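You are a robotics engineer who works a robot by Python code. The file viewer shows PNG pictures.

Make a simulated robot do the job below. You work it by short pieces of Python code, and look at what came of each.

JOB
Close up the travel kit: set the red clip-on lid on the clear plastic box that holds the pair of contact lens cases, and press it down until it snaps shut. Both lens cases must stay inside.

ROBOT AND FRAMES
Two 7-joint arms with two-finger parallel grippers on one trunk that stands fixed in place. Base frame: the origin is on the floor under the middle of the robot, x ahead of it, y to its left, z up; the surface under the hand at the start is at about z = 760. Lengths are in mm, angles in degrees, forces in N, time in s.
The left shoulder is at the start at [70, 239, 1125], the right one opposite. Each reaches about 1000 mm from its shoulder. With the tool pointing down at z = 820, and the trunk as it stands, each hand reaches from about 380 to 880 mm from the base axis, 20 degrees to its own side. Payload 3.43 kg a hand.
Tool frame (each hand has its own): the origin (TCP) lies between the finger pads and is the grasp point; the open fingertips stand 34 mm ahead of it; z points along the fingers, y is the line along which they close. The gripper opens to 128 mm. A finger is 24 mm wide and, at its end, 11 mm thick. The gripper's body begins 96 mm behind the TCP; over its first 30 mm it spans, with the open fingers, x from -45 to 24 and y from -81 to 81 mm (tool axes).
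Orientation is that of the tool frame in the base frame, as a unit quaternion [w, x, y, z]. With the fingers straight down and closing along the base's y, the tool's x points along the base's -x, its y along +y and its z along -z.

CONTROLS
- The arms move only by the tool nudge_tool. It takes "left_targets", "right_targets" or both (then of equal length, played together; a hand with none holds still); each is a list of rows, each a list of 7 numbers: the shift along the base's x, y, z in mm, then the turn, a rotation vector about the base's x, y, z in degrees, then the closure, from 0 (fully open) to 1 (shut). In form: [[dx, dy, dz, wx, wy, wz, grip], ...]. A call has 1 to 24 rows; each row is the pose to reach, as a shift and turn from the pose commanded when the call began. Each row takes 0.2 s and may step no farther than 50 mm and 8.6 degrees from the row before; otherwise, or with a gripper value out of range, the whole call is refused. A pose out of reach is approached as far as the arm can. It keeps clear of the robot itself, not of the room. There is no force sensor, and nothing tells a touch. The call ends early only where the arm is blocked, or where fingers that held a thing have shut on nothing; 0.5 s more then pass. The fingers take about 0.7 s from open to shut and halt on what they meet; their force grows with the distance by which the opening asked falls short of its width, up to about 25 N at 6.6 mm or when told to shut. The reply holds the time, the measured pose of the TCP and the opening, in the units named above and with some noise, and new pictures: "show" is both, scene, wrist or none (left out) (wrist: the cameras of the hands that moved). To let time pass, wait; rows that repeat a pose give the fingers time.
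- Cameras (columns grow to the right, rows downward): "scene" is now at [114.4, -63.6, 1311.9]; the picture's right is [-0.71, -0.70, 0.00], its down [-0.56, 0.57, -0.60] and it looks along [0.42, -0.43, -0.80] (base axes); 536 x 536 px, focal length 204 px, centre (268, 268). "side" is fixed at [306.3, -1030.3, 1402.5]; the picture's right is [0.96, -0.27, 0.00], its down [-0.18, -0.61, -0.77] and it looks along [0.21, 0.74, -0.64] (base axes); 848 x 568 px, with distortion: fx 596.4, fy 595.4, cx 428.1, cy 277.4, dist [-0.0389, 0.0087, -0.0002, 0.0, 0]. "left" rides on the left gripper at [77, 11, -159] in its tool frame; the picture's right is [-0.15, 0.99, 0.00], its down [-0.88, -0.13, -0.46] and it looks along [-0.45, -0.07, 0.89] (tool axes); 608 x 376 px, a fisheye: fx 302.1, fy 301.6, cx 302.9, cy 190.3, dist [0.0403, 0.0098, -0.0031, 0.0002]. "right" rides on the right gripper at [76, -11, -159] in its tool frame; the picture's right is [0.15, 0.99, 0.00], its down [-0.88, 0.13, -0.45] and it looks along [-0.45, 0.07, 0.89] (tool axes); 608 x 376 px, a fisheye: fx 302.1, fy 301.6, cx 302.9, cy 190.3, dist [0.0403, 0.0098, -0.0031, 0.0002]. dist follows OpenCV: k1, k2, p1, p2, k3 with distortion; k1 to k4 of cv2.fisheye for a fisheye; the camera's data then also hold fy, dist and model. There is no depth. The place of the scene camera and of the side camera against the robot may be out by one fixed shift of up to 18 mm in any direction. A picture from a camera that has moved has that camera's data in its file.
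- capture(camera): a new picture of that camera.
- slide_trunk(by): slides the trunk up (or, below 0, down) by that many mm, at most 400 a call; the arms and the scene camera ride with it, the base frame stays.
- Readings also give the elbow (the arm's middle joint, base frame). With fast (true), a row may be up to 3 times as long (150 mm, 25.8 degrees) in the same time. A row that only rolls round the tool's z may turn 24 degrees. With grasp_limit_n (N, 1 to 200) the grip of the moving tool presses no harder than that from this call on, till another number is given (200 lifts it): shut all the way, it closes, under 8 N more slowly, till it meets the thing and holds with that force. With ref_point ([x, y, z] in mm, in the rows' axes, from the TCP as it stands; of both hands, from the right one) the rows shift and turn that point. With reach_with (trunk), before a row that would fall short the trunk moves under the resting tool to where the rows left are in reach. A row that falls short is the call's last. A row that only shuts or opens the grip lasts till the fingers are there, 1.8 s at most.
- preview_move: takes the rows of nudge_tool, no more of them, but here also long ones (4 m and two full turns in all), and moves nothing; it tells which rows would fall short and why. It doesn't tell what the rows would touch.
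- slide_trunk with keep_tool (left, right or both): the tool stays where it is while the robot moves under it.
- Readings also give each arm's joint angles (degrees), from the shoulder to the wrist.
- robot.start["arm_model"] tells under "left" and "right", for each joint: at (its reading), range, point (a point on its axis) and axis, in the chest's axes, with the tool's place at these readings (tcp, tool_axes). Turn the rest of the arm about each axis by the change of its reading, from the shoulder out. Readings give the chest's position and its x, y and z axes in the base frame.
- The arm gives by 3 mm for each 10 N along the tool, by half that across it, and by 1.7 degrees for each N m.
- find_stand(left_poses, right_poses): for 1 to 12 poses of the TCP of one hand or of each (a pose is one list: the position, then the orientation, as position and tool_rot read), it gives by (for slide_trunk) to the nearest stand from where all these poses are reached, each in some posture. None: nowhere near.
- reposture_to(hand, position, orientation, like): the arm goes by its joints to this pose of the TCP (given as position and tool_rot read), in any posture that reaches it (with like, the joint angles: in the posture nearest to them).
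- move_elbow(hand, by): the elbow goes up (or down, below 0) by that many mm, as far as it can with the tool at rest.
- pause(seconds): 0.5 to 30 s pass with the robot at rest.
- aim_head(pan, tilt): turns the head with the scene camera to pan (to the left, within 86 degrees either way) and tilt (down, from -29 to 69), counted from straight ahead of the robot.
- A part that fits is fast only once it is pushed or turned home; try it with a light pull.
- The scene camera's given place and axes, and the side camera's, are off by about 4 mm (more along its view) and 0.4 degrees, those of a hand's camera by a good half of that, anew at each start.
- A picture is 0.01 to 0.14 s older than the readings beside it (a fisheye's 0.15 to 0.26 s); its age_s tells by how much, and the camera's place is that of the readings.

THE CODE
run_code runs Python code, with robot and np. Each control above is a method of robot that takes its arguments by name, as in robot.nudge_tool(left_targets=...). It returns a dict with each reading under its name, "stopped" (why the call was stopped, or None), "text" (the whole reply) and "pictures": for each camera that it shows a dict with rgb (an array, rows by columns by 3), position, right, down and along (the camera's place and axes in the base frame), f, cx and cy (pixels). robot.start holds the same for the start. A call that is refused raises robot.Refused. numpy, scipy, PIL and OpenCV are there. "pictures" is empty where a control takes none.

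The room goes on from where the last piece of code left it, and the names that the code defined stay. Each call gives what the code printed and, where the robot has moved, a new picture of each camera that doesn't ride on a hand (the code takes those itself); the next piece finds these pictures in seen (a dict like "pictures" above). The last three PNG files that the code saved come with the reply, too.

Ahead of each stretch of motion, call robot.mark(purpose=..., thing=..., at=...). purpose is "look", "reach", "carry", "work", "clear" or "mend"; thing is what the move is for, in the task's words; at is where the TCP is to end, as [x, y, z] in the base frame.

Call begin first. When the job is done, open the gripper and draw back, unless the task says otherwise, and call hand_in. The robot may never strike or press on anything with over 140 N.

Request:
begin()

```text
The code runs in /workdir/runs/start0.
time_s: 0.0
left_position: [521.4, -33.0, 1048.6]
left_tool_rot: [-0.001, 0.001, 1.0, 0.0]
left_finger_gap: 128.0
left_joint angles: [97.5, 11.3, -74.1, 99.9, -79.6, 105.6, -89.0]
left_elbow: [490.3, 291.2, 1192.7]
right_position: [380.3, -510.4, 1069.5]
right_tool_rot: [0.0, 0.0, 1.0, 0.001]
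right_finger_gap: 128.0
right_joint angles: [13.0, 119.3, -6.1, 120.0, 118.8, -82.9, 23.2]
right_elbow: [55.3, -614.1, 1332.0]
trunk travel left (down, up): [-606.0, 334.0]
chest position: [3.1, -2.0, 1125.4]
chest axes: [[1.0, 0.0, -0.0031], [0.0, 1.0, 0.0019], [0.0031, -0.0019, 1.0]]
head pan, tilt: [-45.4, 52.9]
at 0 s; pictures: scene, side
```

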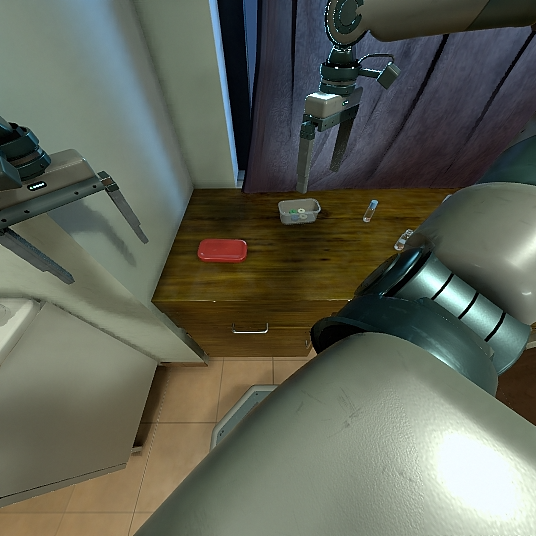

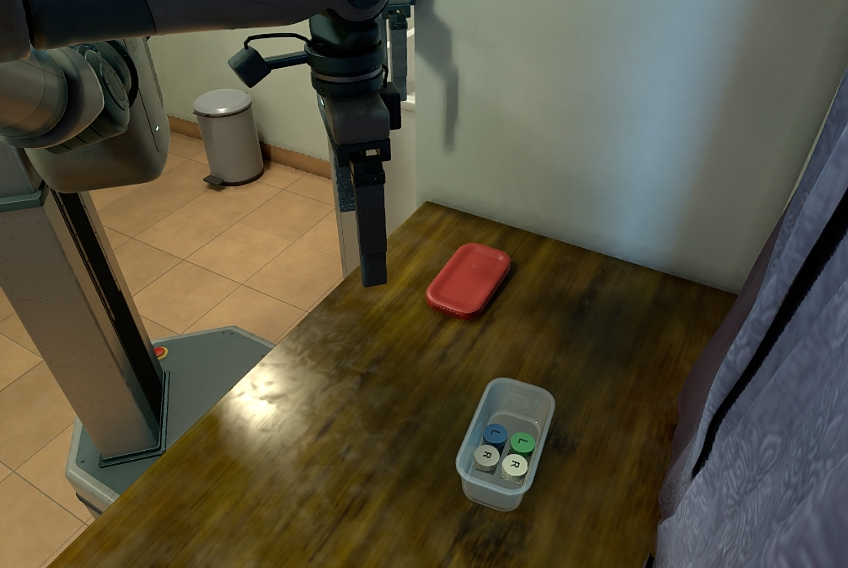

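```python
from PIL import Image
import cv2, json
print(robot.start.keys())
print(robot.start['arm_model'])
P={}
for c in ['scene','side','left','right']:
    r=robot.capture(camera=c)
    p=r['pictures'][c]; P[c]=p
    print(c,{k:v for k,v in p.items() if k!='rgb'})
Image.fromarray(P['left']['rgb']).resize((1216,752),Image.LANCZOS).save('l.png')
Image.fromarray(P['right']['rgb']).resize((1216,752),Image.LANCZOS).save('r.png')
Image.fromarray(P['side']['rgb']).crop((390,220,610,530)).resize((880,1240),Image.LANCZOS).save('s.png')
```

```text
dict_keys(['stopped', 'text', 'time_s', 'left_position', 'left_tool_rot', 'left_finger_gap', 'left_joint angles', 'left_elbow', 'right_position', 'right_tool_rot', 'right_finger_gap', 'right_joint angles', 'right_elbow', 'trunk travel left (down, up)', 'chest position', 'chest axes', 'head pan, tilt', 'pictures', 'arm_model'])
{'left': {'at': [97.46, 11.34, -74.15, 99.94, -79.57, 105.56, -88.96], 'range': [[-66.0, 170.0], [-23.0, 147.0], [-147.0, 147.0], [2.0, 144.0], [-164.0, 164.0], [-115.0, 115.0], [-172.0, 172.0]], 'point': [[66.5, 165.4, 0.3], [66.5, 241.6, 0.1], [191.4, 266.9, 16.8], [487.7, 295.2, 65.5], [517.8, 192.5, 100.6], [513.4, -27.8, 162.5], [513.7, -27.9, 107.5]], 'axis': [[0.0, -1.0, 0.0019], [-0.133, 0.0019, 0.9911], [-0.9718, -0.1969, -0.13], [0.1812, -0.2696, -0.9458], [0.0189, 0.9625, -0.2707], [0.9998, -0.0182, 0.0053], [-0.0052, 0.0028, 1.0]], 'slides': [False, False, False, False, False, False, False], 'tcp': [514.7, -28.4, -73.5], 'tool_axes': [[-1.0, -0.0001, -0.0052], [-0.0001, 1.0, -0.0028], [0.0052, -0.0028, -1.0]]}, 'right': {'at': [13.01, 119.28, -6.08, 120.0, 118.81, -82.86, 23.23], 'range': [[-66.0, 170.0], [-23.0, 147.0], [-147.0, 147.0], [2.0, 144.0], [-164.0, 164.0], [-115.0, 115.0], [-172.0, 172.0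]], 'point': [[66.5, -161.1, 0.9], [66.5, -237.3, 1.0], [52.1, -349.3, 62.4], [51.0, -612.3, 210.2], [162.2, -595.6, 213.0], [371.1, -506.1, 185.4], [371.4, -506.2, 130.4]], 'axis': [[0.0, -1.0, 0.0019], [-0.9736, -0.0004, -0.2281], [-0.1116, -0.8713, 0.4779], [-0.0946, 0.488, 0.8677], [0.9125, 0.391, -0.1204], [0.3944, -0.9189, 0.0045], [0.0054, -0.0026, -1.0]], 'slides': [False, False, False, False, False, False, False], 'tcp': [372.4, -506.7, -50.6], 'tool_axes': [[-1.0, 0.0001, -0.0054], [0.0001, 1.0, -0.0026], [0.0054, -0.0026, -1.0]]}}
scene {'position': array([ 114.4,  -63.6, 1311.9]), 'right': array([-0.7117, -0.7025,  0.0009]), 'down': array([-0.5624,  0.569 , -0.6   ]), 'along': array([ 0.421 , -0.4275, -0.8   ]), 'f': 204.5, 'cx': 268.0, 'cy': 268.0, 'age_s': 0.108}
side {'position': array([  306.3, -1030.3,  1402.5]), 'right': array([ 0.9617, -0.2742,  0.    ]), 'down': array([-0.1751, -0.6142, -0.7694]), 'along': array([ 0.211 ,  0.74  , -0.6387]), 'f': 596.4, 'cx': 428.1, 'cy': 277.4, 'fy': 595.4, 'dist': array([-0.0389,  0.0087, -0.0002,  0.    ,  0.    ]), 'model': 'radial', 'age_s': 0.085}
left {'position': array([ 444.7,  -21.8, 1206.9]), 'right': array([0.1471, 0.9891, 0.0025]), 'down': array([ 0.881 , -0.1321,  0.4542]), 'along': array([ 0.4496, -0.0647, -0.8908]), 'f': 302.1, 'cx': 302.9, 'cy': 190.3, 'fy': 301.6, 'dist': array([ 0.0403,  0.0098, -0.0031,  0.0002]), 'model': 'fisheye', 'age_s': 0.218}
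right {'position': array([ 302.5, -521.9, 1230.2]), 'right': array([-0.1462,  0.9892,  0.0017]), 'down': array([0.8811, 0.1295, 0.4548]), 'along': array([ 0.4497,  0.068 , -0.8906]), 'f': 302.1, 'cx': 302.9, 'cy': 190.3, 'fy': 301.6, 'dist': array([ 0.0403,  0.0098, -0.0031,  0.0002]), 'model': 'fisheye', 'age_s': 0.192}
at 0 s; pictures: l.png, r.png, s.png
```

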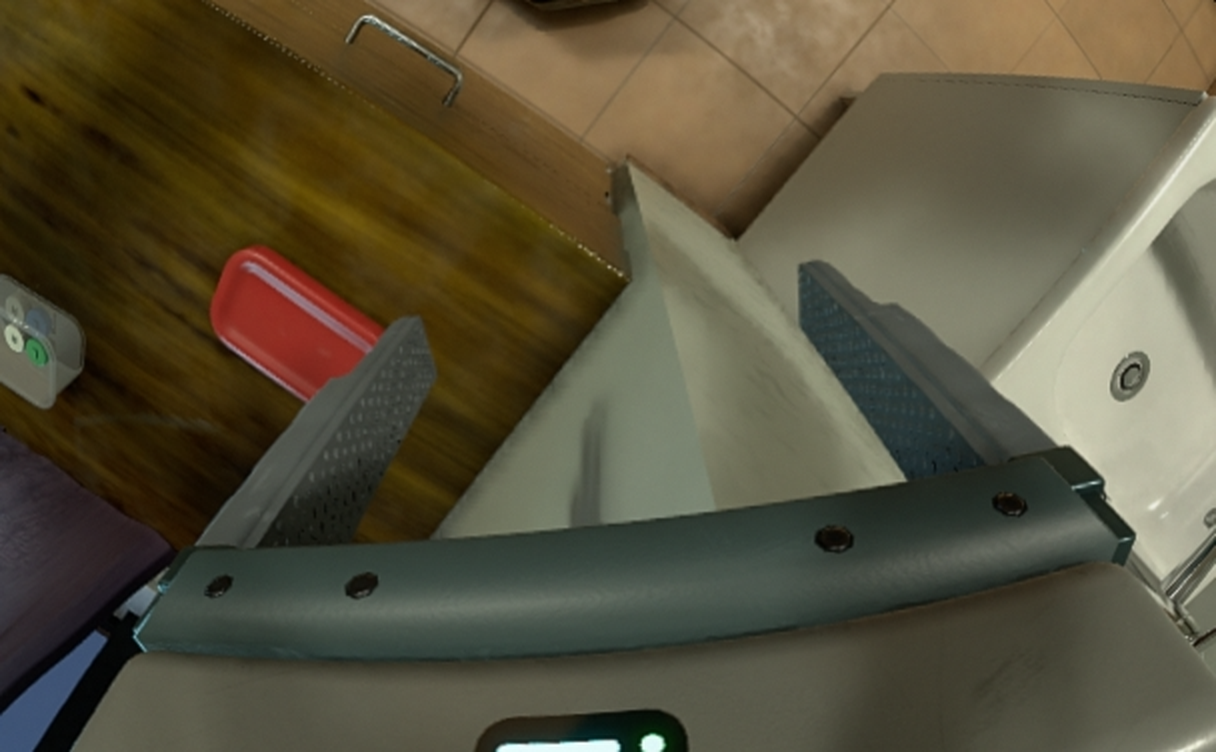

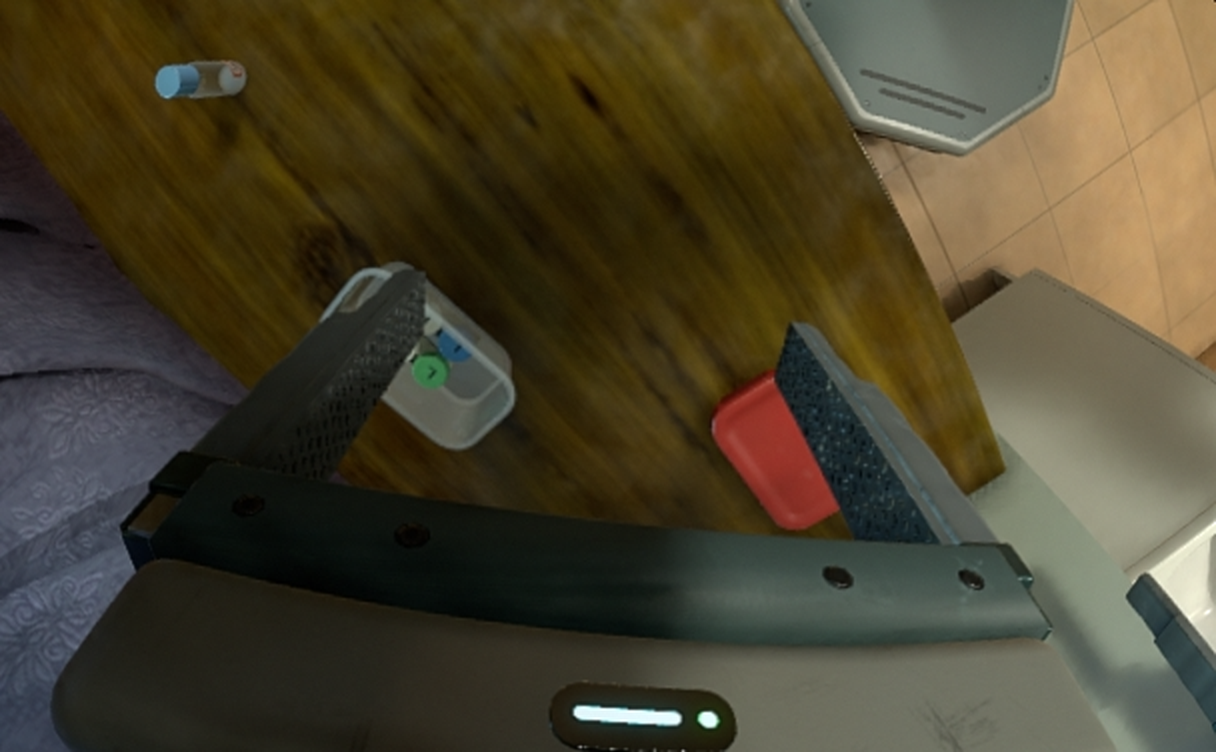

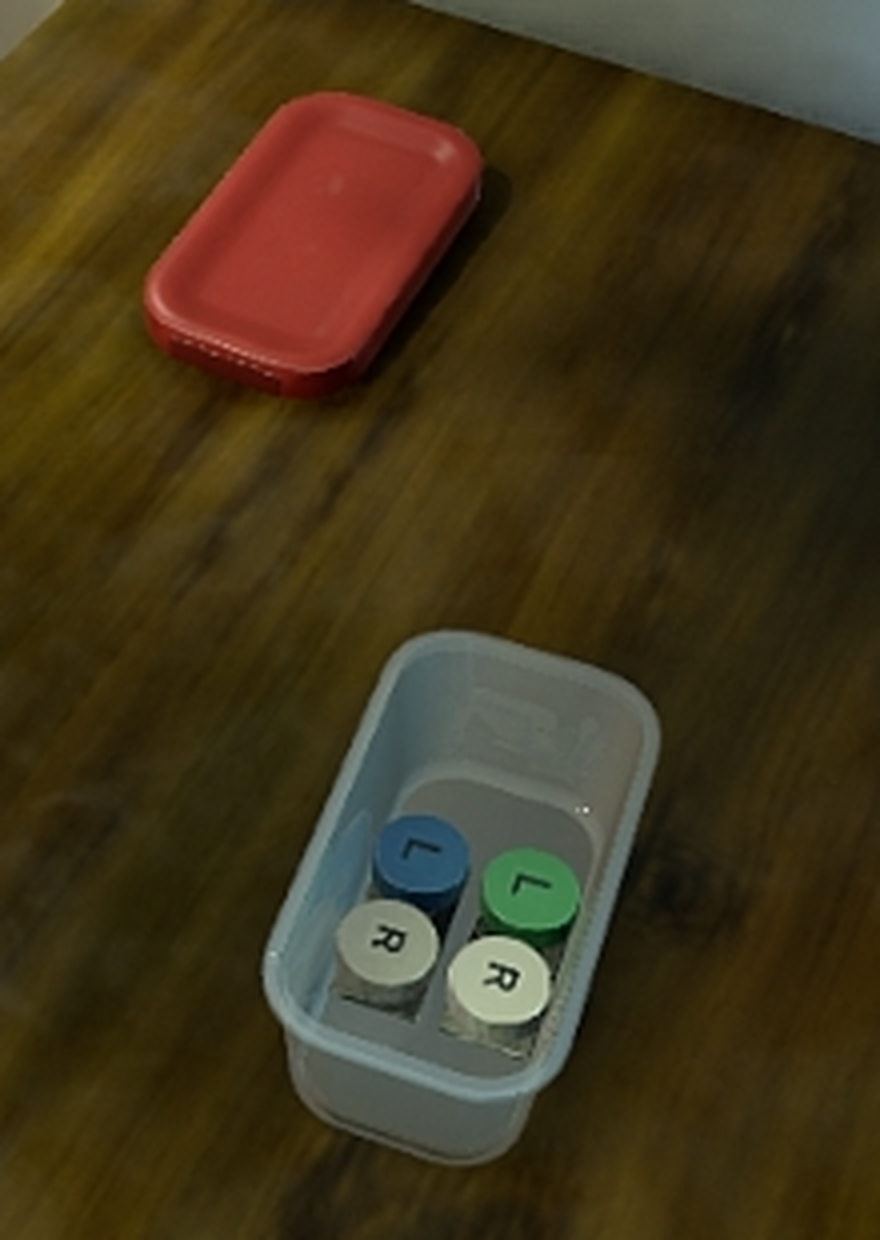

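```python
from scipy.spatial.transform import Rotation as Rot
from scipy.optimize import least_squares
def camR(p): return np.array([p['right'],p['down'],p['along']])
def Kof(p): return np.array([[p['f'],0,p['cx']],[0,p.get('fy',p['f']),p['cy']],[0,0,1.]])
def proj(p,X):
    X=np.atleast_2d(np.array(X,float)); c=(X-p['position'])@camR(p).T
    x=c[:,0]/c[:,2]; y=c[:,1]/c[:,2]
    m=p.get('model')
    if m=='fisheye':
        r=np.hypot(c[:,0],c[:,1]); th=np.arctan2(r,c[:,2]); k=p['dist']
        td=th*(1+k[0]*th**2+k[1]*th**4+k[2]*th**6+k[3]*th**8)
        x=c[:,0]/np.maximum(r,1e-9)*td; y=c[:,1]/np.maximum(r,1e-9)*td
    elif m=='radial':
        k1,k2,p1,p2,k3=p['dist']; r2=x*x+y*y; s=1+k1*r2+k2*r2**2+k3*r2**3
        x,y=x*s+2*p1*x*y+p2*(r2+2*x*x), y*s+p1*(r2+2*y*y)+2*p2*x*y
    return np.c_[p['f']*x+p['cx'],p.get('fy',p['f'])*y+p['cy']]
def ray(p,uv):
    uv=np.atleast_2d(np.array(uv,float)); m=p.get('model')
    if m=='fisheye': n=cv2.fisheye.undistortPoints(uv[:,None],Kof(p),np.array(p['dist']))[:,0]
    elif m=='radial': n=cv2.undistortPoints(uv[:,None],Kof(p),np.array(p['dist']))[:,0]
    else: n=(uv-[p['cx'],p['cy']])/p['f']
    d=np.c_[n,np.ones(len(n))]@camR(p); return d/np.linalg.norm(d,axis=1)[:,None]
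def onz(p,uv,z):
    d=ray(p,uv); return p['position']+d*((z-p['position'][2])/d[:,2])[:,None]
def tri(obs):
    A=np.zeros((3,3));b=np.zeros(3)
    for p,uv in obs:
        d=ray(p,uv)[0];M=np.eye(3)-np.outer(d,d);A+=M;b+=M@p['position']
    X=np.linalg.solve(A,b); return X,[np.round(proj(p,X)[0]-uv,1) for p,uv in obs]
def crop(p,box,s,name=None,polys=[],gain=1):
    im=Image.fromarray(p['rgb']).crop(box); im=im.resize((im.width*s,im.height*s),Image.BICUBIC)
    a=np.clip(np.array(im).astype(float)*gain,0,255).astype(np.uint8).copy()
    for X,col in polys:
        uv=(proj(p,X)+0.5-box[:2])*s-0.5
        cv2.polylines(a,[np.round(uv*16).astype(np.int32)],True,col,1,cv2.LINE_AA,4)
    if name: Image.fromarray(a).save(name)
    return a
np.set_printoptions(precision=2,suppress=True)
print('green',tri([(P['side'],(522.5,442)),(P['right'],(215,185.2)),(P['left'],(18,176))]))
print('green',tri([(P['side'],(522.5,442)),(P['right'],(215,185.2))]))
print('green',tri([(P['left'],(18,176)),(P['right'],(215,185.2))]))
print('corner',tri([(P['side'],(427,201.5)),(P['right'],(502,235)),(P['left'],(315,140)),(P['scene'],(152,301))]))
print('corner',tri([(P['right'],(502,235)),(P['left'],(315,140))]))
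print(onz(P['side'],[(469,278)],772),onz(P['scene'],[(222.5,250)],772))
print(onz(P['side'],[(506,434)],815),onz(P['scene'],[(299.5,207)],815))
crop(P['scene'],(185,185,335,275),8,'a.png')
crop(P['right'],(140,110,440,280),4,'b.png')
crop(P['left'],(0,100,230,230),5,'c.png')
```

```text
green (array([ 541.08, -640.21,  774.83]), [array([ 1.1, -2.3]), array([-1.1, -2. ]), array([0.6, 0.2])])
green (array([ 543.16, -639.26,  771.01]), [array([ 2. , -1.5]), array([-0.1, -1.8])])
green (array([ 540.48, -636.37,  779.68]), [array([-0.1,  0.7]), array([ 0.3, -0.8])])
corner (array([591.12, -22.  , 739.85]), [array([-0.1, -1.2]), array([-1.8, -2.8]), array([ 0.4, -1.2]), array([-1.8, -1.5])])
corner (array([590.76, -23.23, 750.37]), [array([ 0.2, -0.4]), array([-0.1,  0.6])])
[[ 579.2  -319.84  772.  ]] [[ 568.67 -295.69  772.  ]]
[[ 509.28 -652.05  815.  ]] [[ 497.85 -628.16  815.  ]]
at 0 s; pictures: a.png, b.png, c.png
```

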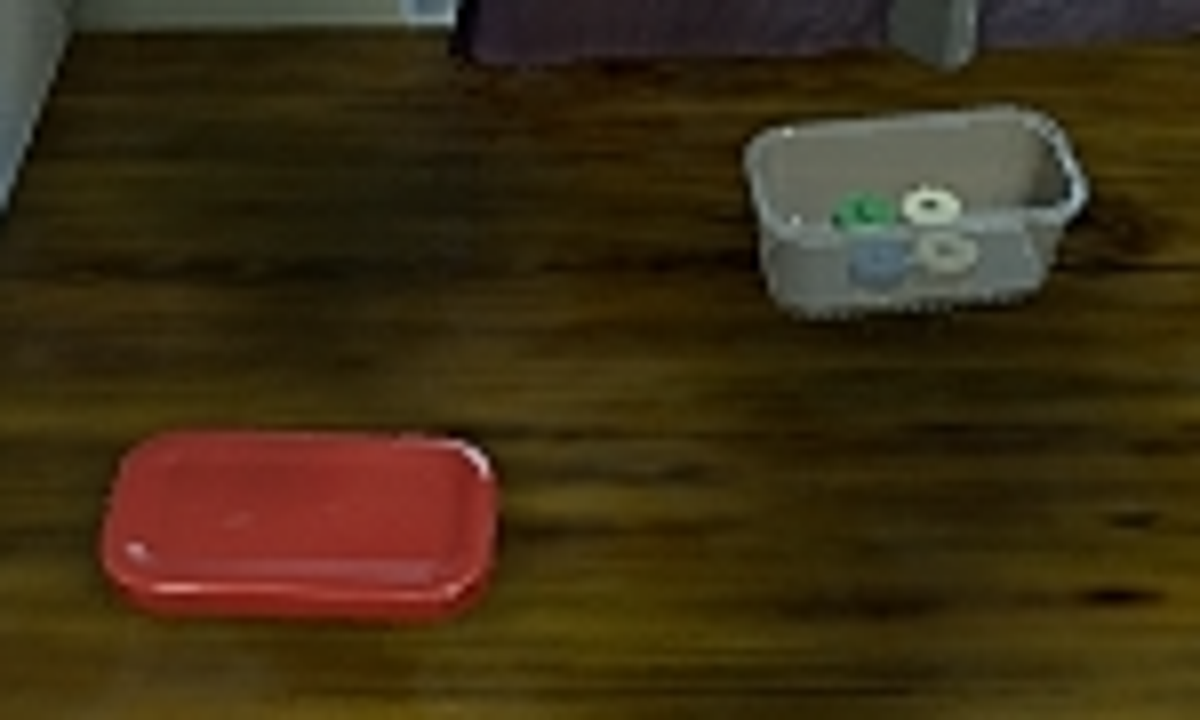

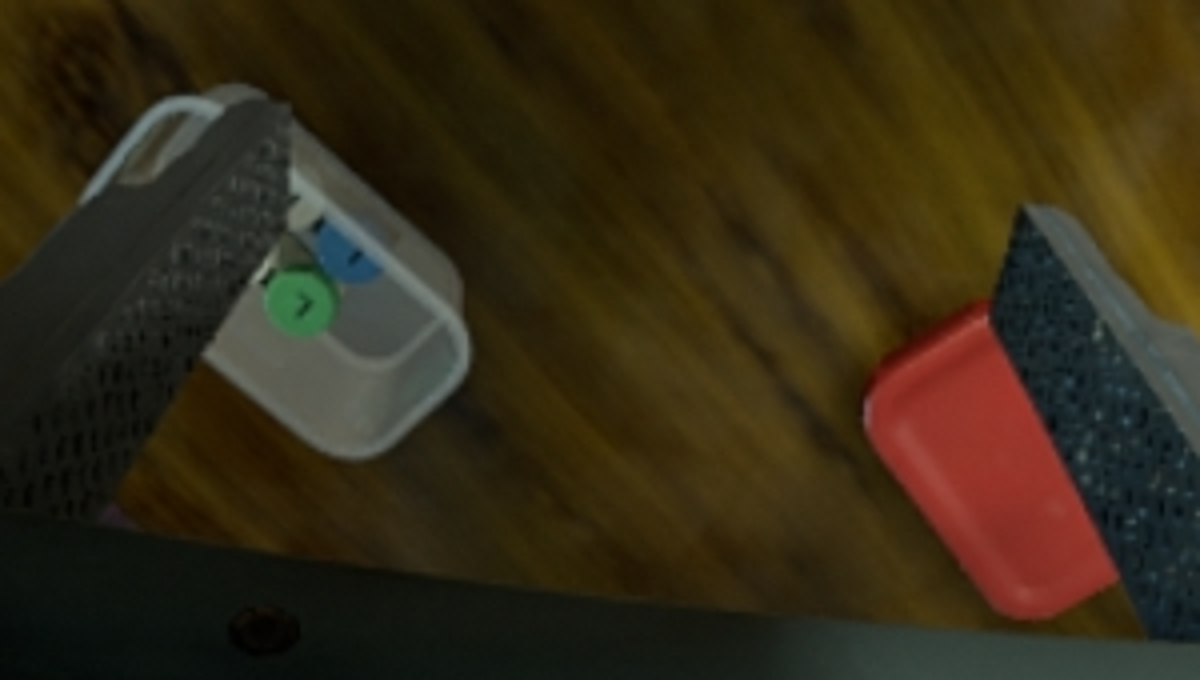

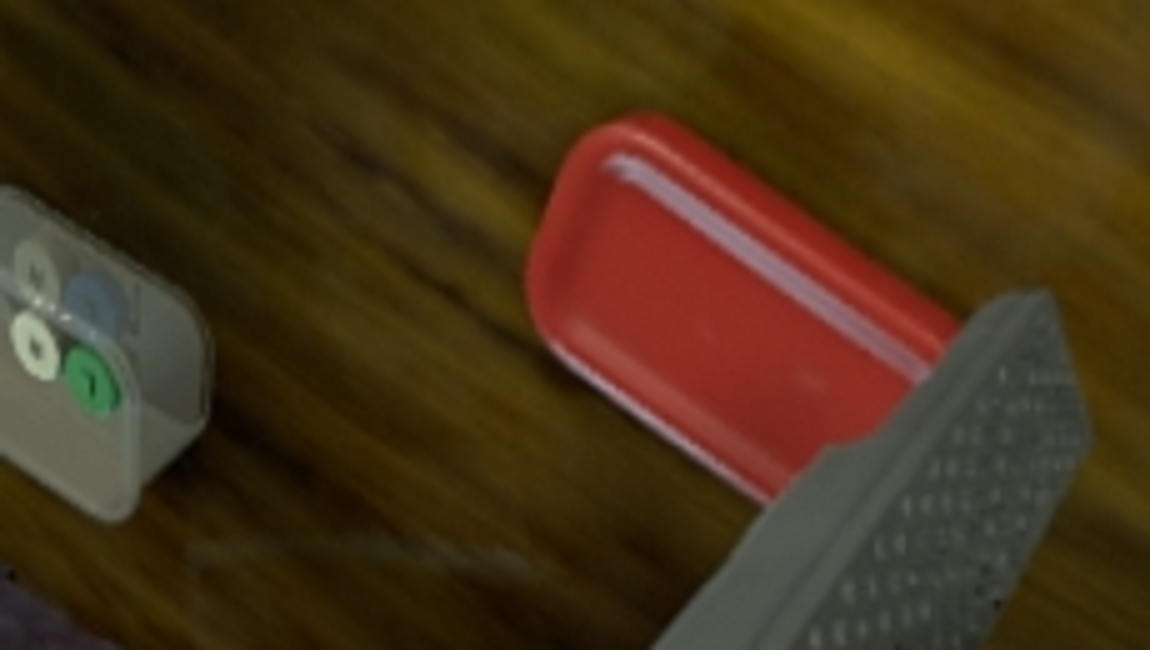

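```python
def rrect(cx,cy,z,yaw,L,W,r,n=10,ns=10):
    pts=[]
    cs=[(L/2-r,W/2-r),(-L/2+r,W/2-r),(-L/2+r,-W/2+r),(L/2-r,-W/2+r)]
    for i,(a,b) in enumerate(cs):
        t=np.radians(np.linspace(90*i,90*i+90,n))
        arc=np.c_[a+r*np.cos(t),b+r*np.sin(t)]
        a2,b2=cs[(i+1)%4]; nx=np.array([a2+r*np.cos(t[-1]),b2+r*np.sin(t[-1])])
        pts+=list(arc); pts+=[arc[-1]+(nx-arc[-1])*s for s in np.linspace(0,1,ns+2)[1:-1]]
    pts=np.array(pts); c,s=np.cos(np.radians(yaw)),np.sin(np.radians(yaw))
    return np.c_[cx+c*pts[:,0]-s*pts[:,1],cy+s*pts[:,0]+c*pts[:,1],np.full(len(pts),z)]
def sdrr(X,cx,cy,yaw,L,W,r):
    c,s=np.cos(np.radians(yaw)),np.sin(np.radians(yaw)); d=X[:,:2]-[cx,cy]
    q=np.abs(np.c_[c*d[:,0]+s*d[:,1],-s*d[:,0]+c*d[:,1]])-[L/2-r,W/2-r]
    return np.linalg.norm(np.maximum(q,0),axis=1)+np.minimum(q.max(1),0)-r
def un(pts,box,s): return (np.array(pts,float)+0.5)/s-0.5+box[:2]
rim_side=un([(450,630),(520,645),(600,670),(640,692),(660,735),(640,825),(610,935),(580,1035),(555,1085),(505,1101),(420,1078),(330,1047),(280,1018),(262,975),(275,925),(320,820),(360,722),(385,665),(410,640)],(390,220),4)
rim_scene=un([(745,160),(770,128),(850,118),(950,109),(1020,106),(1060,130),(1088,185),(1070,220),(1000,230),(900,238),(810,245),(770,228),(752,190)],(185,185),8)
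rim_right=un([(82,198),(120,145),(150,108),(185,95),(220,102),(310,180),(380,245),(450,308),(470,350),(455,390),(410,432),(360,461),(320,450),(260,402),(205,356)],(140,110),4)
for nm,pts in [('side',rim_side),('scene',rim_scene),('right',rim_right)]:
  for z in (800,810,820):
    X=onz(P[nm],pts,z)
    r=least_squares(lambda q:sdrr(X,*q),[X[:,0].mean(),X[:,1].mean(),50,135,80,18])
    print(nm,z,r.x,np.std(r.fun))
lid_side=un([(335,92),(400,104),(450,122),(478,148),(482,175),(450,222),(400,290),(362,350),(320,372),(250,358),(190,335),(155,312),(146,285),(175,238),(230,170),(280,108)],(390,220),4)
for z in (760,770,780):
    X=onz(P['side'],lid_side,z)
    r=least_squares(lambda q:sdrr(X,*q),[X[:,0].mean(),X[:,1].mean(),50,135,80,18]);print('lid',z,r.x,np.std(r.fun))
# fingertips in side
tcp=np.array(robot.start['right_position'])
for sy in (-1,1):
    print(proj(P['side'],[tcp+[sx*12,sy*yy,-34] for sx in(-1,1) for yy in (64,75)]).tolist())
pol=[(np.array([tcp+[sx*12,sy*yy,-34] for sx,yy in [(-1,64),(1,64),(1,75),(-1,75)]]),(255,255,0)) for sy in (-1,1)]
crop(P['side'],(310,130,420,300),7,'a.png',pol,1.6)
crop(P['scene'],(280,120,370,210),10,'b.png',pol,1.6)
```

```text
side 800 [ 518.09 -638.66   52.78  162.03   91.7    24.68] 0.4357774703060694
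side 810 [ 514.57 -645.17   52.78  159.35   90.18   24.27] 0.42854464922193247
side 820 [ 511.06 -651.67   52.78  156.66   88.66   23.86] 0.42131182813773504
scene 800 [ 514.69 -648.1    52.92  167.08   99.93   28.87] 0.4111877846672317
scene 810 [ 506.87 -636.69   52.92  163.81   97.98   28.3 ] 0.4031552043843739
scene 820 [ 499.05 -625.27   52.92  160.55   96.03   27.74] 0.39512262410162163
right 800 [ 526.51 -644.21   51.39  168.86   94.12   27.45] 0.39720671316599093
right 810 [ 521.3  -641.37   51.39  164.94   91.93   26.81] 0.3879736421947589
right 820 [ 516.1  -638.52   51.39  161.01   89.74   26.18] 0.37874057122352306
lid 760 [ 588.23 -298.53   46.89  182.07   98.06   32.17] 0.9608739133603176
lid 770 [ 583.85 -309.92   46.89  179.24   96.54   31.67] 0.9459186773534775
lid 780 [ 579.46 -321.31   46.89  176.4    95.01   31.17] 0.9309634413466978
[[361.4589892879587, 268.7492024108922], [363.6338261574602, 275.59892568053897], [385.3423325671879, 264.5813241178843], [387.834169190105, 271.3148792106184]]
[[340.04322100154263, 201.17678992993436], [338.4834378995832, 196.24660495679854], [360.75197003483873, 198.06836197967078], [358.95721136433, 193.2093263774488]]
at 0 s; pictures: a.png, b.png
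```

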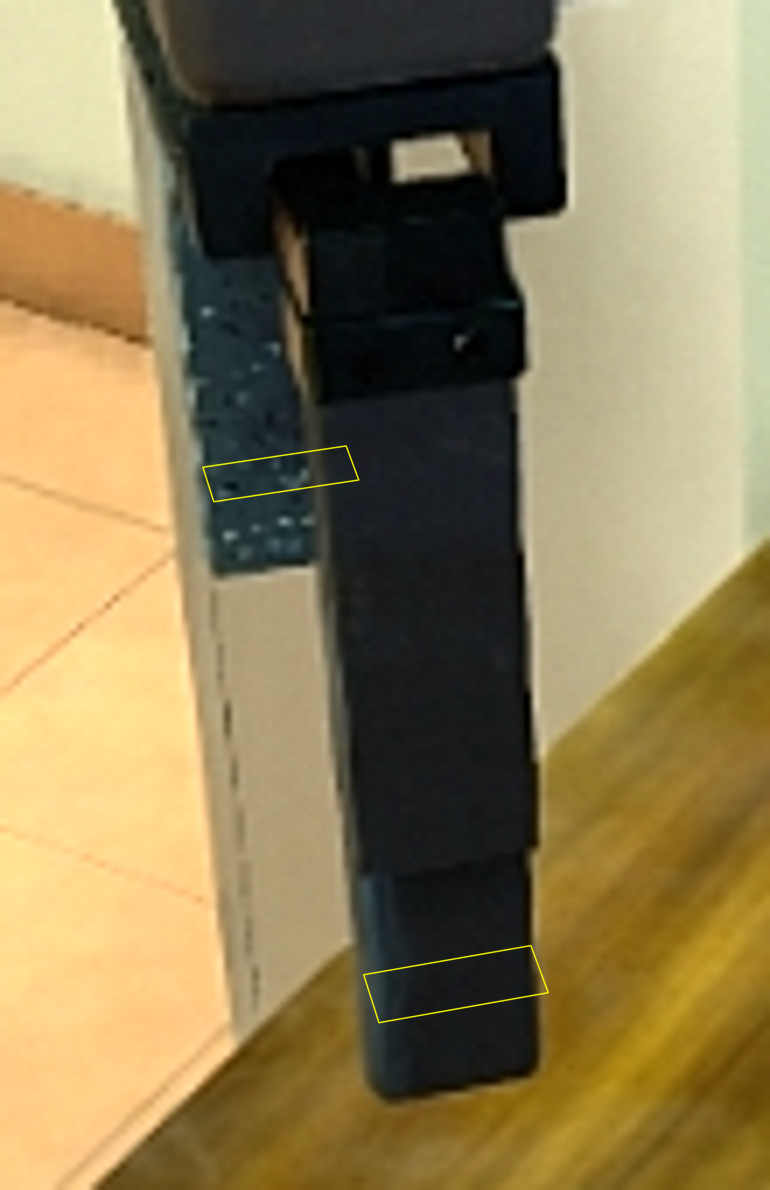

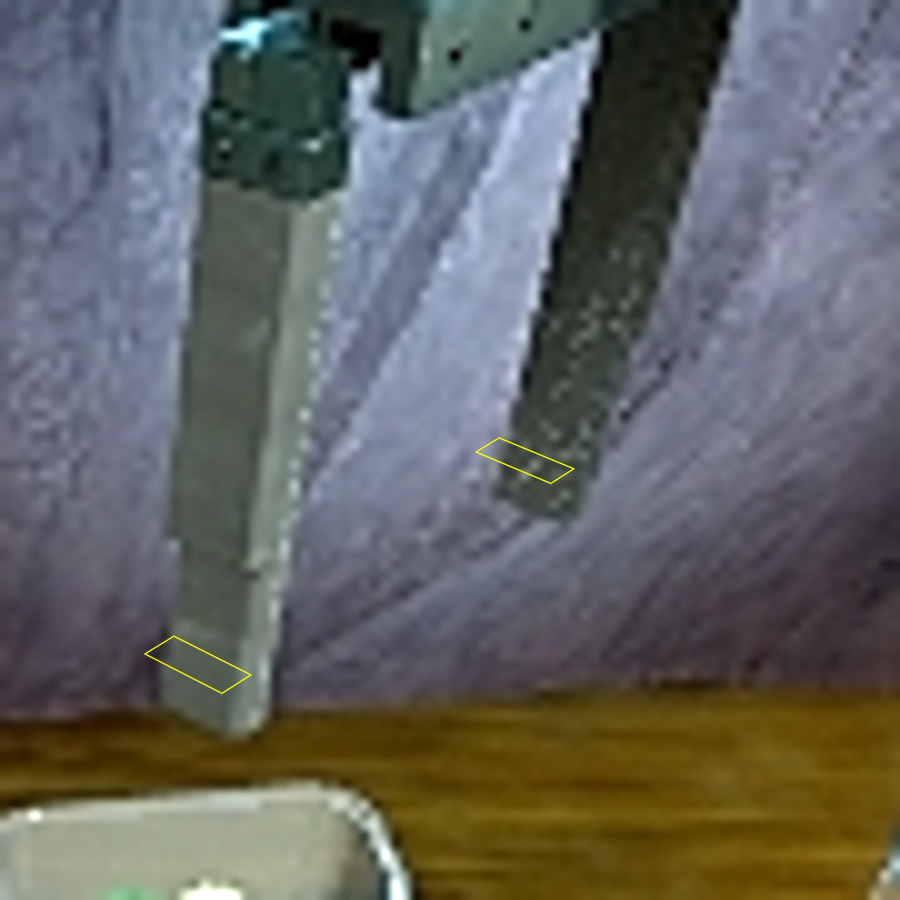

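```python
def avg(c,n=8):
    rs=[robot.capture(camera=c) for i in range(n)]
    ps=[r['pictures'][c] for r in rs]
    p=dict(ps[-1]); p['rgb']=np.round(np.mean([q['rgb'] for q in ps],0)).astype(np.uint8)
    p['frgb']=np.mean([q['rgb'] for q in ps],0).astype(np.float32)
    for k in ('position','right','down','along'): p[k]=np.mean([q[k] for q in ps],0)
    p['sd']=np.std([q['position'] for q in ps],0)
    p['last']={k:v for k,v in rs[-1].items() if k not in('pictures','text')}
    return p
V0={c:avg(c) for c in ['scene','side','left','right']}
for c in V0: print(c,V0[c]['position'],V0[c]['sd'],V0[c]['last'])
print('curtain',onz(P['scene'],[(260,192),(300,191),(340,190)],745))
print('curtain side',onz(P['side'],[(680,400),(660,500),(735,296)],745))
r=robot.preview_move(right_targets=[[70,70,-40,0,0,16,0],[205,210,-170,0,0,47,0],[205,210,-272,0,0,47,0],[205,210,-180,0,0,47,0],[140,-130,-180,0,0,52,0],[140,-130,-240,0,0,52,0]])
print(r['text'])
Image.fromarray(V0['side']['rgb']).save('a.png')
crop(V0['side'],(415,232,525,328),11,'b.png',gain=1.6)
crop(V0['side'],(445,368,565,520),8,'c.png',gain=1.4)
```

```text
scene [ 114.4  -63.6 1311.9] [0. 0. 0.] {'stopped': None, 'taken': ''}
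side [  306.3 -1030.3  1402.5] [0. 0. 0.] {'stopped': None, 'taken': ''}
left [ 444.7  -21.8 1206.9] [0. 0. 0.] {'stopped': None, 'taken': ''}
right [ 302.5 -521.9 1230.2] [0. 0. 0.] {'stopped': None, 'taken': ''}
curtain [[ 760.68 -664.32  745.  ]
 [ 629.4  -806.05  745.  ]
 [ 496.68 -949.32  745.  ]]
curtain side [[ 787.39 -622.18  745.  ]
 [ 676.14 -747.38  745.  ]
 [1005.73 -457.04  745.  ]]
every row is in reach
at 0 s; pictures: scene, side, a.png, b.png, c.png
```

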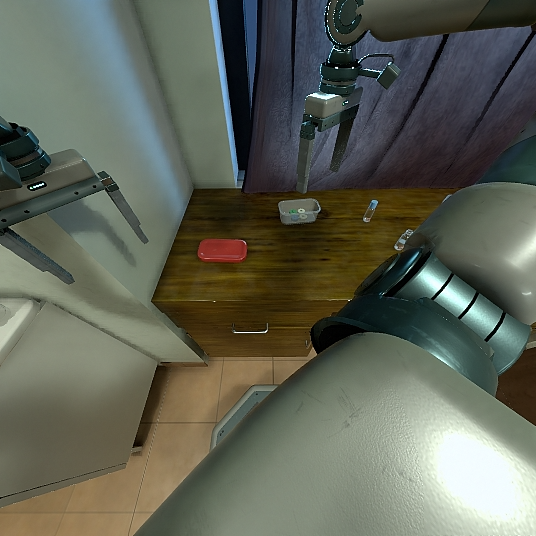

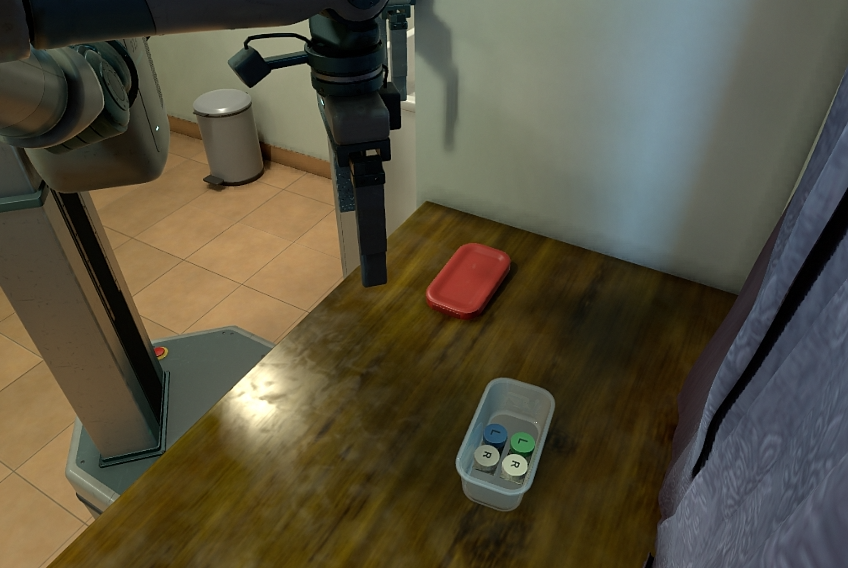

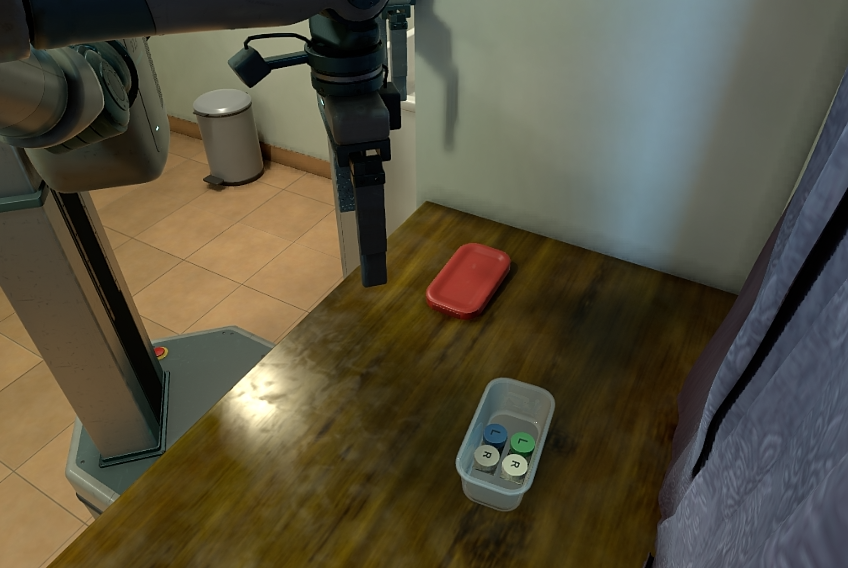

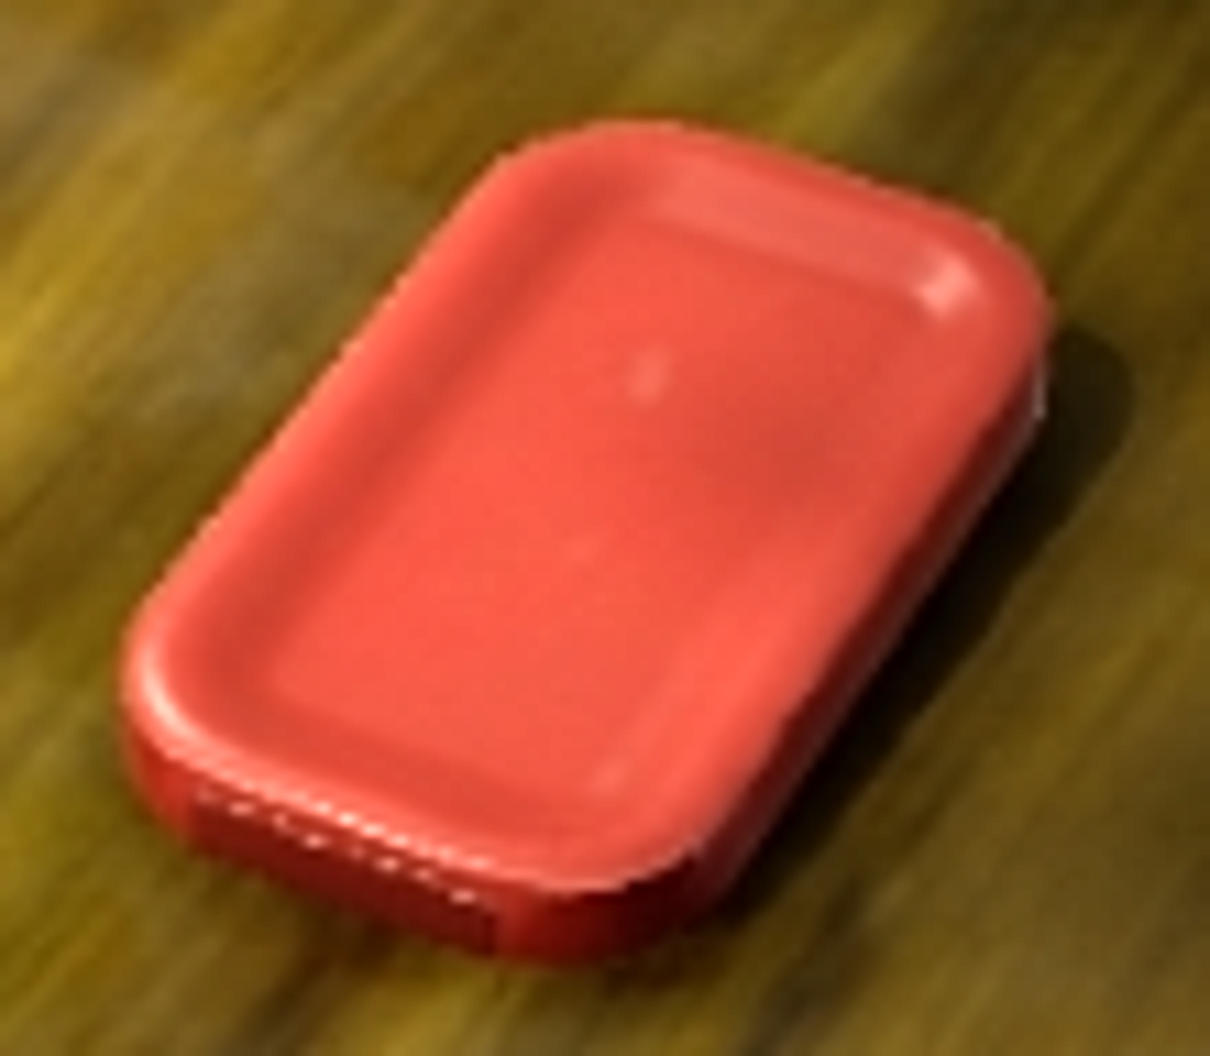

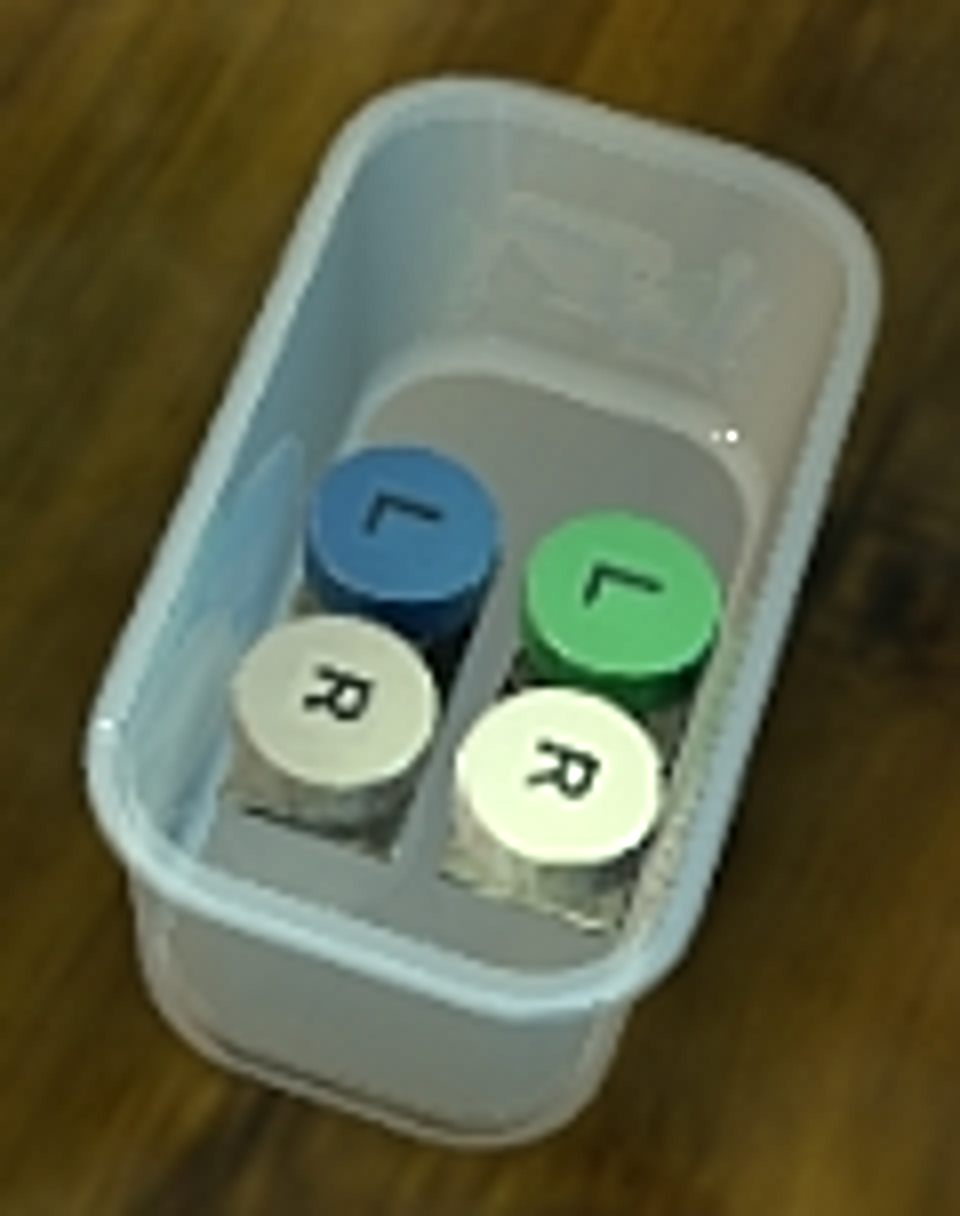

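```python
def qR(q): return Rot.from_quat([q[1],q[2],q[3],q[0]])
R0=qR(robot.start['right_tool_rot']); T0=np.array(robot.start['right_position'],float)
cam_t=R0.inv().apply(P['right']['position']-T0); cam_R=R0.inv().apply(camR(P['right']))
print(cam_t,cam_R)
def fakecam(T,R):
    p=dict(P['right']); p['position']=T+R.apply(cam_t); p['right'],p['down'],p['along']=R.apply(cam_R); return p
ims=[]
goal=np.array([585,-300,880.])
for s in (0.25,0.35,0.45,1):
    p=fakecam(T0+(goal-T0)*s,Rot.from_euler('z',47*s,degrees=True)*R0)
    ims.append(crop(p,(0,0,608,376),1,None,[(rrect(518,-639,815,52,162,91,25),(255,255,0)),(rrect(586,-300,776,47,176,97,28),(255,0,255))]))
Image.fromarray(np.vstack([np.hstack(ims[:2]),np.hstack(ims[2:])])).save('a.png')
```

```text
[  77.8   -11.18 -160.72] [[ 0.15  0.99  0.  ]
 [-0.88  0.13 -0.45]
 [-0.45  0.07  0.89]]
at 0 s; pictures: a.png
```

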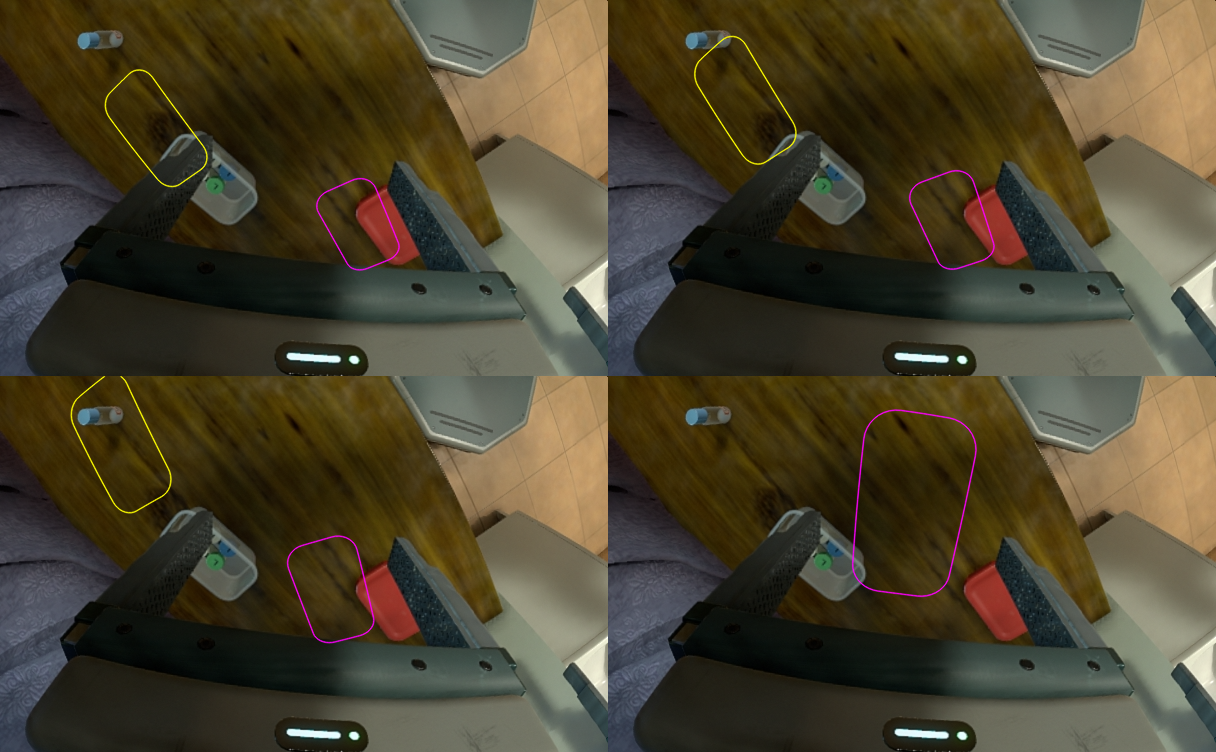

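```python
cmd={'p':T0.copy(),'yaw':0.0,'g':0.0}
LOG=[]
def show(r):
    R=qR(r['right_tool_rot']); rv=(R*Rot.from_quat([0,1,0,0]).inv()).as_euler('ZYX',degrees=True)
    print('t',r['time_s'],'stopped',r['stopped'],'pos',r['right_position'],'ypr',rv,'gap',r['right_finger_gap'],'cmd',cmd['p'],cmd['yaw'])
    print('  joints',r['right_joint angles'],'elbow',r['right_elbow'],'chest',r['chest position'],'left',r['left_position'])
def play(way,**kw):
    rows=[[*(np.array(w[:3])-cmd['p']),0,0,w[3]-cmd['yaw'],w[4]] for w in way]
    rows=[[float(v) for v in row] for row in rows]
    r=robot.nudge_tool(right_targets=rows,**kw)
    cmd['p']=np.array(way[-1][:3],float);cmd['yaw']=float(way[-1][3]);cmd['g']=float(way[-1][4])
    LOG.append(r); show(r); return r
def line(p,yaw,g,n,ease=True):
    a=np.r_[cmd['p'],cmd['yaw'],cmd['g']]; b=np.r_[p,yaw,g]; s=np.arange(1,n+1)/n
    if ease: s=0.5*s+0.5*(3*s**2-2*s**3)
    return [a+(b-a)*k for k in s]
robot.mark(purpose='reach',thing='red clip-on lid',at=[585,-300,797])
r1=play(line(T0+(goal-T0)*0.39,47*0.39,0,5))
print(r1['text'])
V1={c:avg(c,4) for c in ['scene','side','left','right']}
crop(V1['right'],(0,0,608,376),2,'a.png',gain=1.3)
```

```text
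t 2.4 stopped None pos [457.7, -426.0, 997.7] ypr [18.3   0.02 -0.11] gap 128.0 cmd [ 460.13 -428.34  995.6 ] 18.330000000000002
  joints [-19.1, 124.4, 14.7, 121.1, 115.1, -67.8, 18.1] elbow [183.5, -589.2, 1349.1] chest [3.6, -1.8, 1125.4] left [521.2, -33.4, 1048.6]
time_s: 2.4
left_position: [521.2, -33.4, 1048.6]
left_tool_rot: [-0.001, 0.001, 1.0, 0.0]
left_finger_gap: 128.0
left_joint angles: [97.5, 11.2, -74.2, 99.9, -79.5, 105.6, -88.9]
left_elbow: [491.0, 292.9, 1191.0]
right_position: [457.7, -426.0, 997.7]
right_tool_rot: [0.0, -0.159, 0.987, -0.001]
right_finger_gap: 128.0
right_joint angles: [-19.1, 124.4, 14.7, 121.1, 115.1, -67.8, 18.1]
right_elbow: [183.5, -589.2, 1349.1]
right joints allow a turn about the tool's z of: [170.0, -190.0]
trunk travel left (down, up): [-606.0, 334.0]
chest position: [3.6, -1.8, 1125.4]
chest axes: [[1.0, 0.0001, -0.0036], [-0.0001, 1.0, 0.0017], [0.0036, -0.0017, 1.0]]
head pan, tilt: [-45.4, 52.9]
at 2 s; pictures: scene, side, a.png
```

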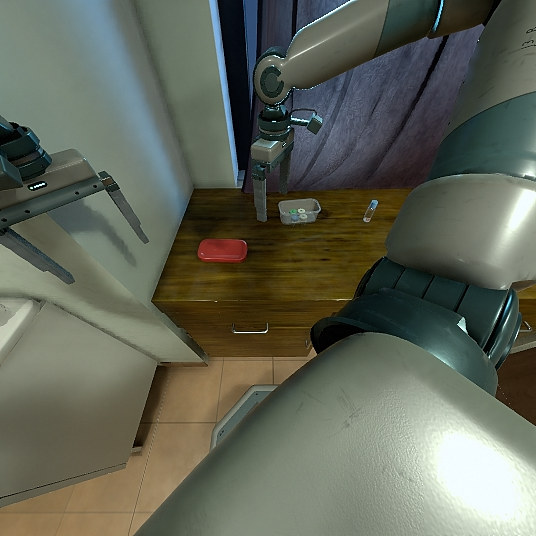

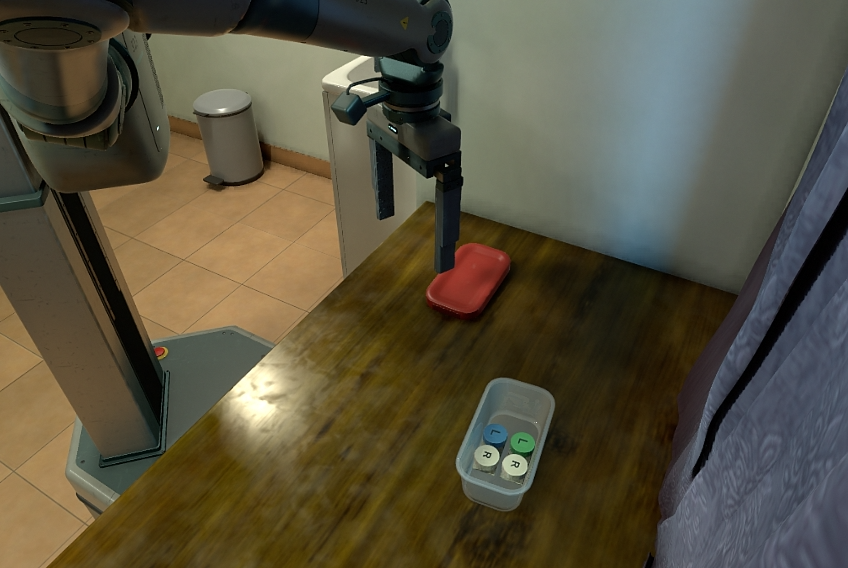

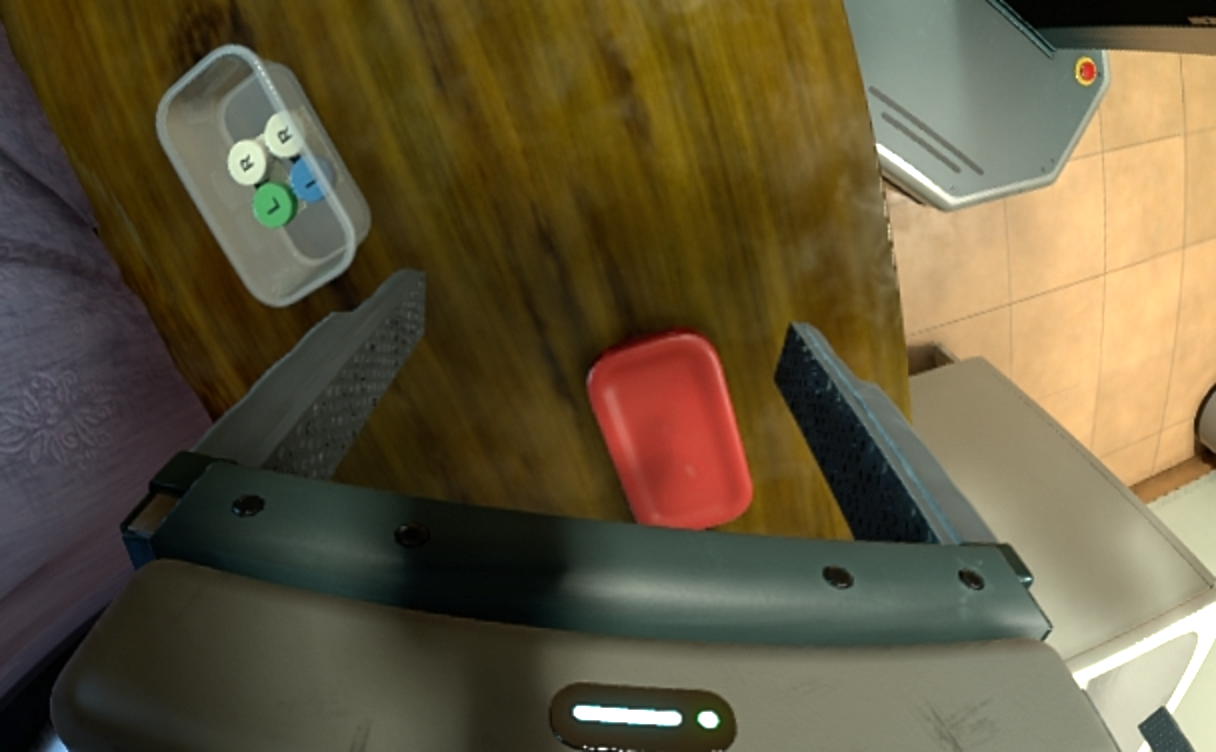

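```python
R1=qR(r1['right_tool_rot']); T1=np.array(r1['right_position'])
print(R1.inv().apply(V1['right']['position']-T1),V1['right']['sd'],V1['right']['position'],V1['left']['position'],V1['scene']['position'])
print(np.round(R1.inv().apply(camR(V1['right'])),4).tolist(),np.round(cam_R,4).tolist())
def tips(T,R,gap=128):
    return [T+R.apply([[sx*12,sy*(gap/2+yy),34] for sx,yy in [(-1,0),(1,0),(1,11),(-1,11)]]) for sy in (-1,1)]
pol=[(t,(255,255,0)) for t in tips(T1,R1)]
crop(V1['right'],(65,10,225,190),7,'a.png',pol,1.3)
crop(V1['right'],(280,150,440,280),7,'b.png',pol,1.3)
sp=dict(V1['side']); sp['position']=sp['position']+[0,0,14]
crop(sp,(360,170,470,285),10,'c.png',pol,1.8)
```

```text
[  75.41  -12.25 -160.25] [0. 0. 0.] [ 389.9 -461.  1158. ] [ 444.7  -22.3 1207. ] [ 115.   -63.3 1311.9]
[[0.1468, 0.9891, -0.0023], [-0.8813, 0.1297, -0.4546], [-0.4494, 0.0687, 0.8907]] [[0.1462, 0.9892, 0.0003], [-0.8811, 0.1304, -0.4545], [-0.4497, 0.0662, 0.8907]]
at 2 s; pictures: a.png, b.png, c.png
```

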